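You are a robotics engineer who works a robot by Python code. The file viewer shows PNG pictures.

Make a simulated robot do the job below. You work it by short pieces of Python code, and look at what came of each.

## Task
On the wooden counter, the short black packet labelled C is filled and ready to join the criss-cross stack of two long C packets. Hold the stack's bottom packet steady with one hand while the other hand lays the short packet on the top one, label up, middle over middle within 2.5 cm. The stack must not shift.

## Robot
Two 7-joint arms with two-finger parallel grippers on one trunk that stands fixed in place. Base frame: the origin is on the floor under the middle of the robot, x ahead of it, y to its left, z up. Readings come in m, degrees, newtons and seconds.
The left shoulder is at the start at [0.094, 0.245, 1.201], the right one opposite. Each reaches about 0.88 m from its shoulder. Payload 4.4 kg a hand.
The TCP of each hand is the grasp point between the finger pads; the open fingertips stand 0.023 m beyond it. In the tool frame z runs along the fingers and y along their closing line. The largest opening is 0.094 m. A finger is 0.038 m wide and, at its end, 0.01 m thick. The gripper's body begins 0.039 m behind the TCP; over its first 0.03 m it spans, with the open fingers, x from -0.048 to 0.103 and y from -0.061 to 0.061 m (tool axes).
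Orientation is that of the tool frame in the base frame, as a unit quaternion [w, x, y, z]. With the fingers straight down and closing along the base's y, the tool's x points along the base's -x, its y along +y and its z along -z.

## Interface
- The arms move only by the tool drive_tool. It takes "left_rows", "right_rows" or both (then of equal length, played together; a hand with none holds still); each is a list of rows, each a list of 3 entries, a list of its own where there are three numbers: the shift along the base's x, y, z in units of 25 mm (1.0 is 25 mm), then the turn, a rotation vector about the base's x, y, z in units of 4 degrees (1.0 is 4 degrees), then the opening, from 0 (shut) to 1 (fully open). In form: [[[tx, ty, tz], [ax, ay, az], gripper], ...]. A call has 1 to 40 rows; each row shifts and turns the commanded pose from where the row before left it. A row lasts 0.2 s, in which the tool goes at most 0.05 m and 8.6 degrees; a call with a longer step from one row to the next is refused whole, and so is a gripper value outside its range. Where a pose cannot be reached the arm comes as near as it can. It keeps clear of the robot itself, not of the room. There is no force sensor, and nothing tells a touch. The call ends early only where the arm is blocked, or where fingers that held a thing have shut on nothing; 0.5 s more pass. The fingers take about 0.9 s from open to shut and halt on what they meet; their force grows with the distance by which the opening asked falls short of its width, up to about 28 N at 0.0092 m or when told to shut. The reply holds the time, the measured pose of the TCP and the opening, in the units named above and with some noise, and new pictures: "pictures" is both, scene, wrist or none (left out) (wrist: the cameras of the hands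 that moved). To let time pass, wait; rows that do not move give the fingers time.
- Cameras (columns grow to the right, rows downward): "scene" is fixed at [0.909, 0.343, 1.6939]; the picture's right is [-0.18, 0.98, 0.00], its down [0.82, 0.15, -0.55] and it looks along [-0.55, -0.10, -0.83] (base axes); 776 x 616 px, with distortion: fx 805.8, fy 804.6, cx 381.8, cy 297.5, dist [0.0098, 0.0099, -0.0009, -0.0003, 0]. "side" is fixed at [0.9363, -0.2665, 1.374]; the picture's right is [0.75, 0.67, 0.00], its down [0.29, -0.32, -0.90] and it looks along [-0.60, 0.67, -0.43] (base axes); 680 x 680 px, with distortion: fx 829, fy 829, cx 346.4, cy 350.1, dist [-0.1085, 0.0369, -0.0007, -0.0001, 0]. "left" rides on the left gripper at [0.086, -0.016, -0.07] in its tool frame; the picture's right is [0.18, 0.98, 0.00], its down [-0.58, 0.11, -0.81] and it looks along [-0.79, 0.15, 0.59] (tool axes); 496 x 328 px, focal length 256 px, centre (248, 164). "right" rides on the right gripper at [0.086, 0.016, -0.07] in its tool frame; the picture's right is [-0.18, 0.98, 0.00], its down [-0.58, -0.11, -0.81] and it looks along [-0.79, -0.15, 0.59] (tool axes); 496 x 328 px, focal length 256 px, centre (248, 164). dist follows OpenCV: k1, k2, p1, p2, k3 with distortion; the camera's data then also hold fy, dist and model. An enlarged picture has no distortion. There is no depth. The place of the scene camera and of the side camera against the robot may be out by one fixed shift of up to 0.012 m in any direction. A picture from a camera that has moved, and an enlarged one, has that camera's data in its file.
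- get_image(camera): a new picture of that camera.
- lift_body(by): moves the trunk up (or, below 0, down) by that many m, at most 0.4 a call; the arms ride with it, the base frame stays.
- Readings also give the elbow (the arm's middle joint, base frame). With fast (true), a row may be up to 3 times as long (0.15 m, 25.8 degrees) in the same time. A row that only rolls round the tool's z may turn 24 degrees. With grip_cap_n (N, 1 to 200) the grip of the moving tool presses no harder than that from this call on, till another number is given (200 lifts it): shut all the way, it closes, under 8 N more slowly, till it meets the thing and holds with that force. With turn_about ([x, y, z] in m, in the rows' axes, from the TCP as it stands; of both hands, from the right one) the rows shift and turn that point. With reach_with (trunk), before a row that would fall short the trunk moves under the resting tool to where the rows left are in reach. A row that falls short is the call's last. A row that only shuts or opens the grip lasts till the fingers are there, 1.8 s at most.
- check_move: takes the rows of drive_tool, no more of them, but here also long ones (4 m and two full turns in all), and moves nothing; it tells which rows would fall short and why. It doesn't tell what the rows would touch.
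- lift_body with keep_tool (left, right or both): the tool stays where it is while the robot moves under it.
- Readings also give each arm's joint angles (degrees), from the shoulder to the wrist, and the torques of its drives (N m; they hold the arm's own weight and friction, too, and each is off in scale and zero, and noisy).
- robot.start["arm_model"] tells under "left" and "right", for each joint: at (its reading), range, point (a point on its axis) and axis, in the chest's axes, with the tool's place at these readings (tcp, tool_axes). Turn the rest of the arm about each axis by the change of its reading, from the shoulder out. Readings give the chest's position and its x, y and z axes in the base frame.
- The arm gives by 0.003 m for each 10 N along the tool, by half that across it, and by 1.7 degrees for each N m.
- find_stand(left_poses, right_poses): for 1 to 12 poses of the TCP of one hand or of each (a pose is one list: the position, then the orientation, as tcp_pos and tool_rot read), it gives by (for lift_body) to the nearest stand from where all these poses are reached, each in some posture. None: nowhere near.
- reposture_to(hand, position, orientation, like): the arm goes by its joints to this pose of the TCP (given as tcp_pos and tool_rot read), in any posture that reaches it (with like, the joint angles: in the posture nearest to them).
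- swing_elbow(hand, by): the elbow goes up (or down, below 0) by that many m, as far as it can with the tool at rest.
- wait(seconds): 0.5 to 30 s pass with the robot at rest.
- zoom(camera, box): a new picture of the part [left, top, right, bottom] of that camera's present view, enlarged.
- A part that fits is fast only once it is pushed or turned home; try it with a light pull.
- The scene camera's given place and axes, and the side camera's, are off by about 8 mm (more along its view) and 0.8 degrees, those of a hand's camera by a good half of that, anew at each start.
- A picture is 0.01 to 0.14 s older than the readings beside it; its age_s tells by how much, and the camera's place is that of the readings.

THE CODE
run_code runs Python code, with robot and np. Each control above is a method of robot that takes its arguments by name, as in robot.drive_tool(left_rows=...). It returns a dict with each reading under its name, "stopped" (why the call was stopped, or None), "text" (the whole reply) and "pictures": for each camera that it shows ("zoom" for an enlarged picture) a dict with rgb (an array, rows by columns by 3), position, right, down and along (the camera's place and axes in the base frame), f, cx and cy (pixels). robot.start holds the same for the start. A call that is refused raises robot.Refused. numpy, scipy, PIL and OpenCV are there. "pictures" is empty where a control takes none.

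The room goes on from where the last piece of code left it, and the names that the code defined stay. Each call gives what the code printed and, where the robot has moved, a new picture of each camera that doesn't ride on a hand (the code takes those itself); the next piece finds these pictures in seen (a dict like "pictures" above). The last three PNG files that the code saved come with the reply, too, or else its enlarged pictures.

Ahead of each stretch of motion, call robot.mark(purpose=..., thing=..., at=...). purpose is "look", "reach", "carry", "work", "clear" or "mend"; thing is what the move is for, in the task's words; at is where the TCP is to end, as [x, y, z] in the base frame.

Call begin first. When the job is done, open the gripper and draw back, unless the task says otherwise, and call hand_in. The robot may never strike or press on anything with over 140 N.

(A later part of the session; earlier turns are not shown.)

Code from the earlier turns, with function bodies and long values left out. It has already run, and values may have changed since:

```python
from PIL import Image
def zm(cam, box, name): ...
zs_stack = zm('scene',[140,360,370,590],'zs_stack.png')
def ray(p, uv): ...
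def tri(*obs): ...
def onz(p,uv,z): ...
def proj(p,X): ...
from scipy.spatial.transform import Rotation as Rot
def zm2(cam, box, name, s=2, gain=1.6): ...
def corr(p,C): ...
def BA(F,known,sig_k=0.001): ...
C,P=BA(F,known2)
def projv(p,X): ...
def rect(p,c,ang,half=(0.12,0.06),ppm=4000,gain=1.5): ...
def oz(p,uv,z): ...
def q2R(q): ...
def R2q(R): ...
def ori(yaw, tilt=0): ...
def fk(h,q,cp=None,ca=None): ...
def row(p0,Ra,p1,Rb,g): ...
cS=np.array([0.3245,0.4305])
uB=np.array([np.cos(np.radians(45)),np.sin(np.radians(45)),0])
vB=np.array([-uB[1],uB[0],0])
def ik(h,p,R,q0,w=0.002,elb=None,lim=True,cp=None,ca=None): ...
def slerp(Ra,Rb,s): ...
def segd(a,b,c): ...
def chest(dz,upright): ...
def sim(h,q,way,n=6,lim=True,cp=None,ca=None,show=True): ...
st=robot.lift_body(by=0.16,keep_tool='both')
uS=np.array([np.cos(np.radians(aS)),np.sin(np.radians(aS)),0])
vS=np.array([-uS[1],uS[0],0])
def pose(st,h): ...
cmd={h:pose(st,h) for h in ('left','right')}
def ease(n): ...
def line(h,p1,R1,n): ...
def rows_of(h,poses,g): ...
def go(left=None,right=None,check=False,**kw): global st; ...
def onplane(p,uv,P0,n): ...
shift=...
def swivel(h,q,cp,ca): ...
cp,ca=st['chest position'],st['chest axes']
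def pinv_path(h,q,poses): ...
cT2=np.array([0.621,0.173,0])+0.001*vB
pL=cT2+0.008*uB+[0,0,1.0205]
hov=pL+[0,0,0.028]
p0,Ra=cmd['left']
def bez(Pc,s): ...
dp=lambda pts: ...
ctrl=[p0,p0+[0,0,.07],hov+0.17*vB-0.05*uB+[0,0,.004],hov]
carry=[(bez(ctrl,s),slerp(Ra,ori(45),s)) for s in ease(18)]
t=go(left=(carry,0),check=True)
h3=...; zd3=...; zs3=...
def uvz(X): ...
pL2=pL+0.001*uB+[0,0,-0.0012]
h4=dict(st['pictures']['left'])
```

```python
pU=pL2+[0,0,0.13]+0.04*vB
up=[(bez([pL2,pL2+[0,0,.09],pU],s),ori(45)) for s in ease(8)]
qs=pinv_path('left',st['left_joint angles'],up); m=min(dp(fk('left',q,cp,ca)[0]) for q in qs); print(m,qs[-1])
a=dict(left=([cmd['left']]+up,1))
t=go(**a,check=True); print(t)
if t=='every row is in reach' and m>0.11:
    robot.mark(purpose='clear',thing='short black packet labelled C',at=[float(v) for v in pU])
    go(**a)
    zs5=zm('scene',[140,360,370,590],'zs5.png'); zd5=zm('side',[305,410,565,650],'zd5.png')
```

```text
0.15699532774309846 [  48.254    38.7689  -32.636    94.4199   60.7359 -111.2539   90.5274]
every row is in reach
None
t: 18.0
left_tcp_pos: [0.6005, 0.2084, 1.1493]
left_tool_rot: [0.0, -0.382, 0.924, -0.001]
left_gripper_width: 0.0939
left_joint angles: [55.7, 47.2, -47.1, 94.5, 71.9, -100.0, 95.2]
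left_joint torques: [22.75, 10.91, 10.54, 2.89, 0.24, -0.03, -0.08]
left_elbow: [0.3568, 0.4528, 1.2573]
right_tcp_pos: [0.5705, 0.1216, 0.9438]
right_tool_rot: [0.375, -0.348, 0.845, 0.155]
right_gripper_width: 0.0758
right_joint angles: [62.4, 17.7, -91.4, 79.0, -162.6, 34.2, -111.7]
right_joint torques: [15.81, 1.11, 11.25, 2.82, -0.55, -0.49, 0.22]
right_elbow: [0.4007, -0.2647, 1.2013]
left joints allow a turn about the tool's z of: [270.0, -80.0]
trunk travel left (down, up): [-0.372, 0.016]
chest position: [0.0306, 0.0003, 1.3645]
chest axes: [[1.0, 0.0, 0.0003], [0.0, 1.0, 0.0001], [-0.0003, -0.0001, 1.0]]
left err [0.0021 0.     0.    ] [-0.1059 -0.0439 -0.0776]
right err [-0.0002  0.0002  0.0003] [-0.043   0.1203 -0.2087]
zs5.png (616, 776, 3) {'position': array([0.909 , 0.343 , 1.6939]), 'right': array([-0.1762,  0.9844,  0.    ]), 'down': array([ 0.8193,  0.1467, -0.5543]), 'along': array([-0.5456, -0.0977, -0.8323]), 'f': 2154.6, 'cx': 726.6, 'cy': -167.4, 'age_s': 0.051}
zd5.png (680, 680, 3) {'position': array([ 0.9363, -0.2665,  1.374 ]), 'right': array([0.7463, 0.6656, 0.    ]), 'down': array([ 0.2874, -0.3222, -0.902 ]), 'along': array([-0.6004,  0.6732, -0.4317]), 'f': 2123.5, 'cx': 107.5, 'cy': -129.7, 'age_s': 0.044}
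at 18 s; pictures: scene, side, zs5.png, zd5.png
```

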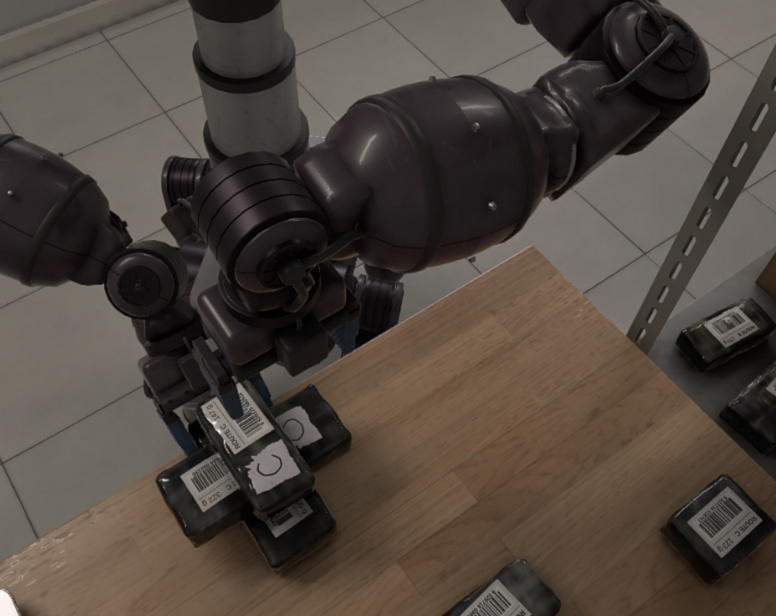

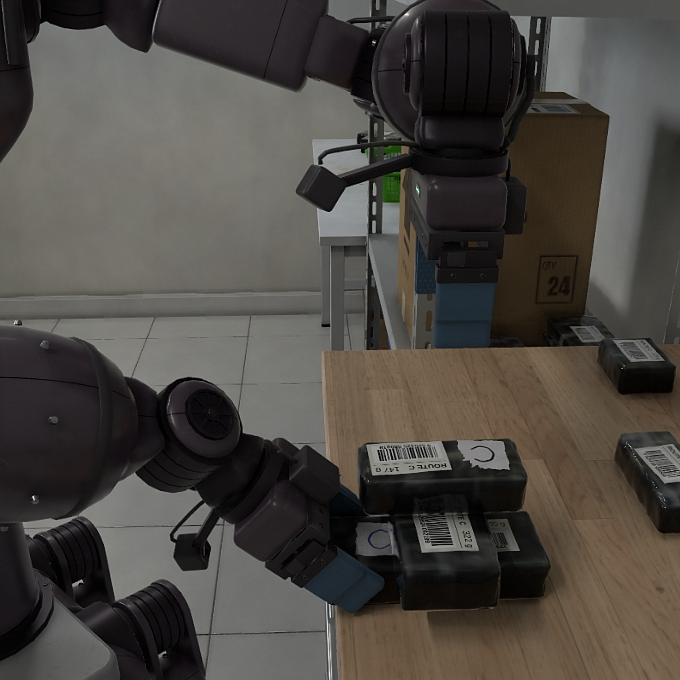

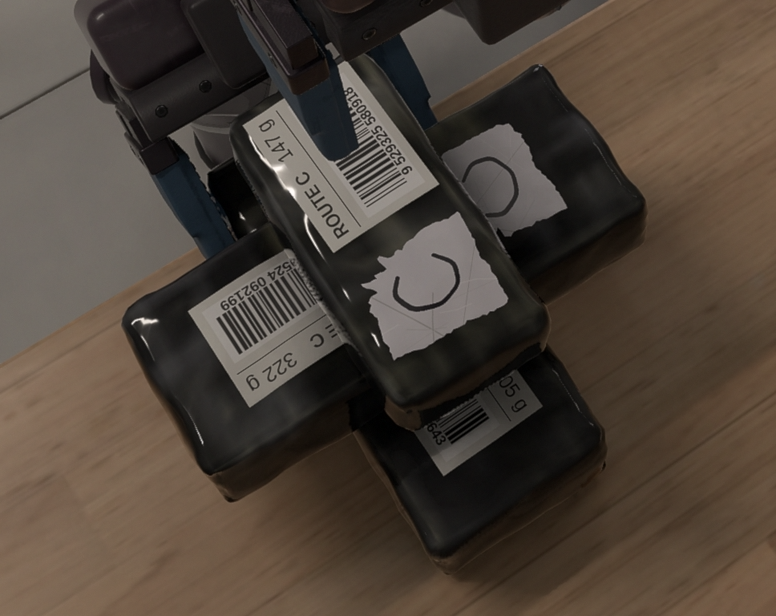

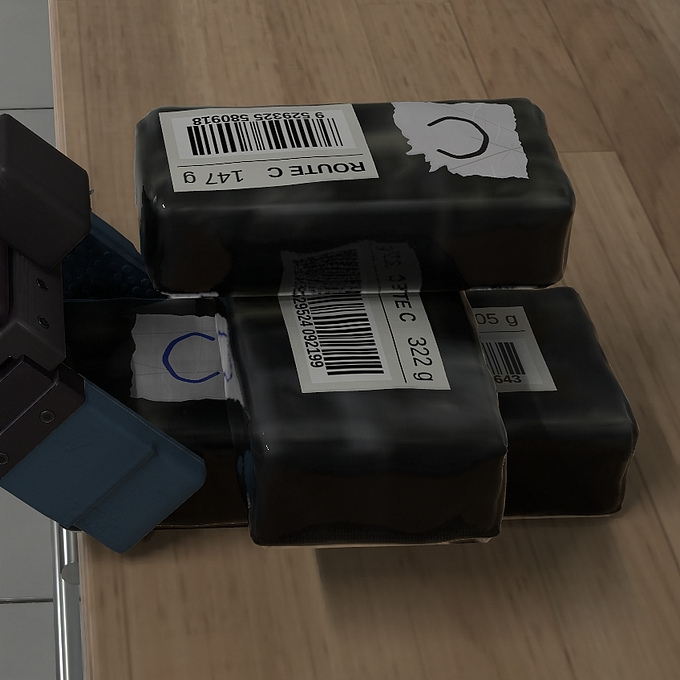

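```python
pB=cmd['right'][0]-0.10*uB+[0,0,0.07]
a=dict(right=([cmd['right']]+line('right',pB,ori(45,45),8),1))
t=go(**a,check=True); print(t)
if t=='every row is in reach':
    robot.mark(purpose='clear',thing="the stack's bottom packet",at=[float(v) for v in pB])
    go(**a)
    zs6=zm('scene',[140,360,370,590],'zs6.png'); zd6=zm('side',[305,410,565,650],'zd6.png')
    zs6['cam']='scene'; zd6['cam']='side'
    print('stack px shift',shift(zs_stack,zs6,(190,290,290,400)),shift(zs_stack,zs6,(490,125,560,220)),shift(zs_stack,zs6,(430,420,540,480)))
    print('short px shift',shift(zs5,zs6,(370,210,510,350)))
    Q=np.array([tri((corr(zs6,C),a_),(corr(zd6,C),b_))[0] for a_,b_ in [((243,124),(174,192)),((334,252),(378,178)),((438,184),(352,104)),((508,301),(513,106)),((394,359),(528,178))]])
    Q0=np.array([P[n] for n in ('s0','s1','s2','s4','s5')])
    Rr,_=Rot.align_vectors(Q-Q.mean(0),Q0-Q0.mean(0))
    cen=Q.mean(0)+Rr.apply(np.array([*cS,.93])-Q0.mean(0)); print('short centre rel. top middle',uvz(cen),np.degrees(Rr.as_rotvec()))
```

```text
every row is in reach
None
t: 20.6
left_tcp_pos: [0.6006, 0.2087, 1.1491]
left_tool_rot: [0.0, -0.382, 0.924, -0.001]
left_gripper_width: 0.0939
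left_joint angles: [55.7, 47.2, -47.0, 94.4, 71.9, -100.1, 95.2]
left_joint torques: [23.24, 11.14, 10.08, 3.05, 0.19, 0.05, -0.1]
left_elbow: [0.3581, 0.4541, 1.2574]
right_tcp_pos: [0.4991, 0.0502, 1.0133]
right_tool_rot: [0.353, -0.351, 0.855, 0.147]
right_gripper_width: 0.0938
right_joint angles: [64.4, 33.1, -91.1, 107.6, -160.9, 47.9, -109.2]
right_joint torques: [14.98, 2.36, 12.68, 2.57, -0.93, -0.32, 0.21]
right_elbow: [0.4014, -0.3573, 1.2448]
right joints allow a turn about the tool's z of: [350.0, -80.0]
trunk travel left (down, up): [-0.372, 0.016]
chest position: [0.0305, 0.0004, 1.3645]
chest axes: [[1.0, 0.0, 0.0004], [0.0, 1.0, 0.0], [-0.0004, 0.0, 1.0]]
left err [ 0.0022  0.0003 -0.0002] [-0.1059 -0.0439 -0.0776]
right err [-0.0009 -0.0005 -0.0002] [ 0.1109  0.178  -0.2766]
zs6.png (616, 776, 3) {'position': array([0.909 , 0.343 , 1.6939]), 'right': array([-0.1762,  0.9844,  0.    ]), 'down': array([ 0.8193,  0.1467, -0.5543]), 'along': array([-0.5456, -0.0977, -0.8323]), 'f': 2154.6, 'cx': 726.6, 'cy': -167.4, 'age_s': 0.062}
zd6.png (680, 680, 3) {'position': array([ 0.9363, -0.2665,  1.374 ]), 'right': array([0.7463, 0.6656, 0.    ]), 'down': array([ 0.2874, -0.3222, -0.902 ]), 'along': array([-0.6004,  0.6732, -0.4317]), 'f': 2123.5, 'cx': 107.5, 'cy': -129.7, 'age_s': 0.055}
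stack px shift (3, -2, 0.96) (4, -1, 0.97) (3, 0, 0.96)
short px shift (0, 0, 1.0)
short centre rel. top middle [ 0.0046 -0.0003  1.0074] [ 0.4053 -0.0024  3.3135]
at 21 s; pictures: scene, side, zs6.png, zd6.png
```

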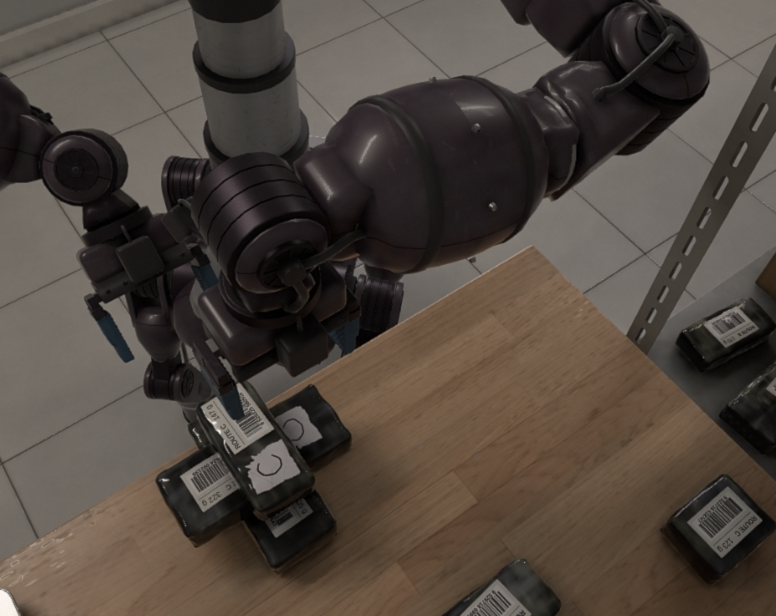

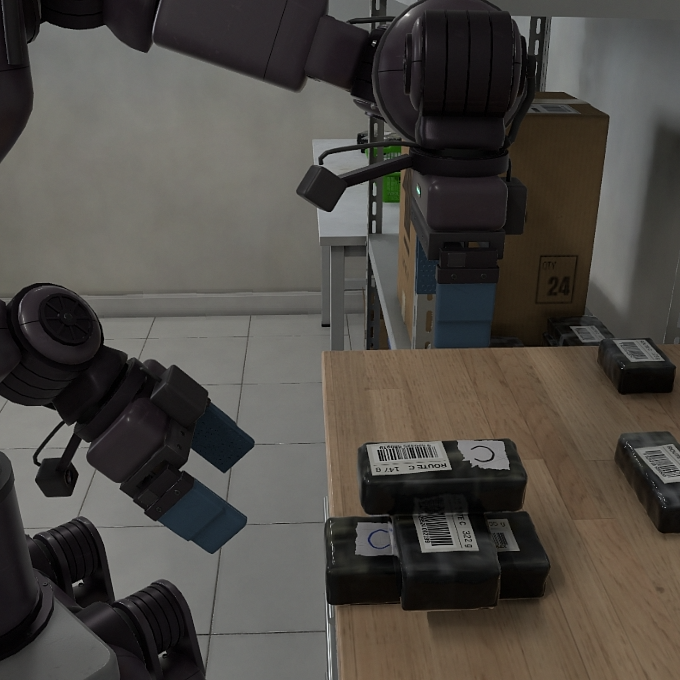

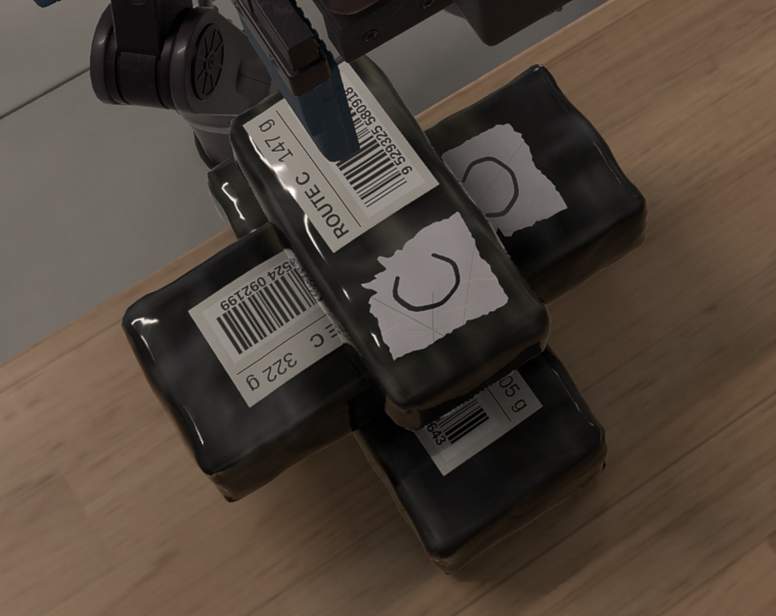

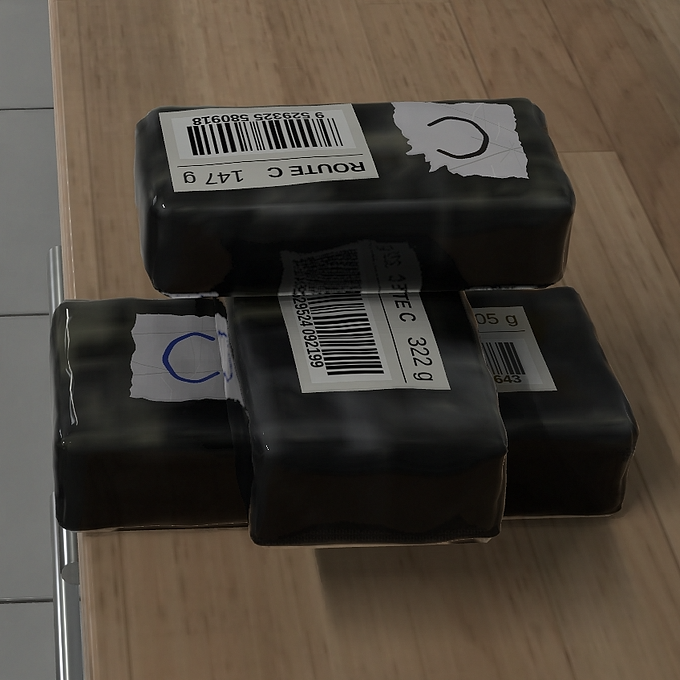

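Request:
hand_in()

```text
Handed in.
```

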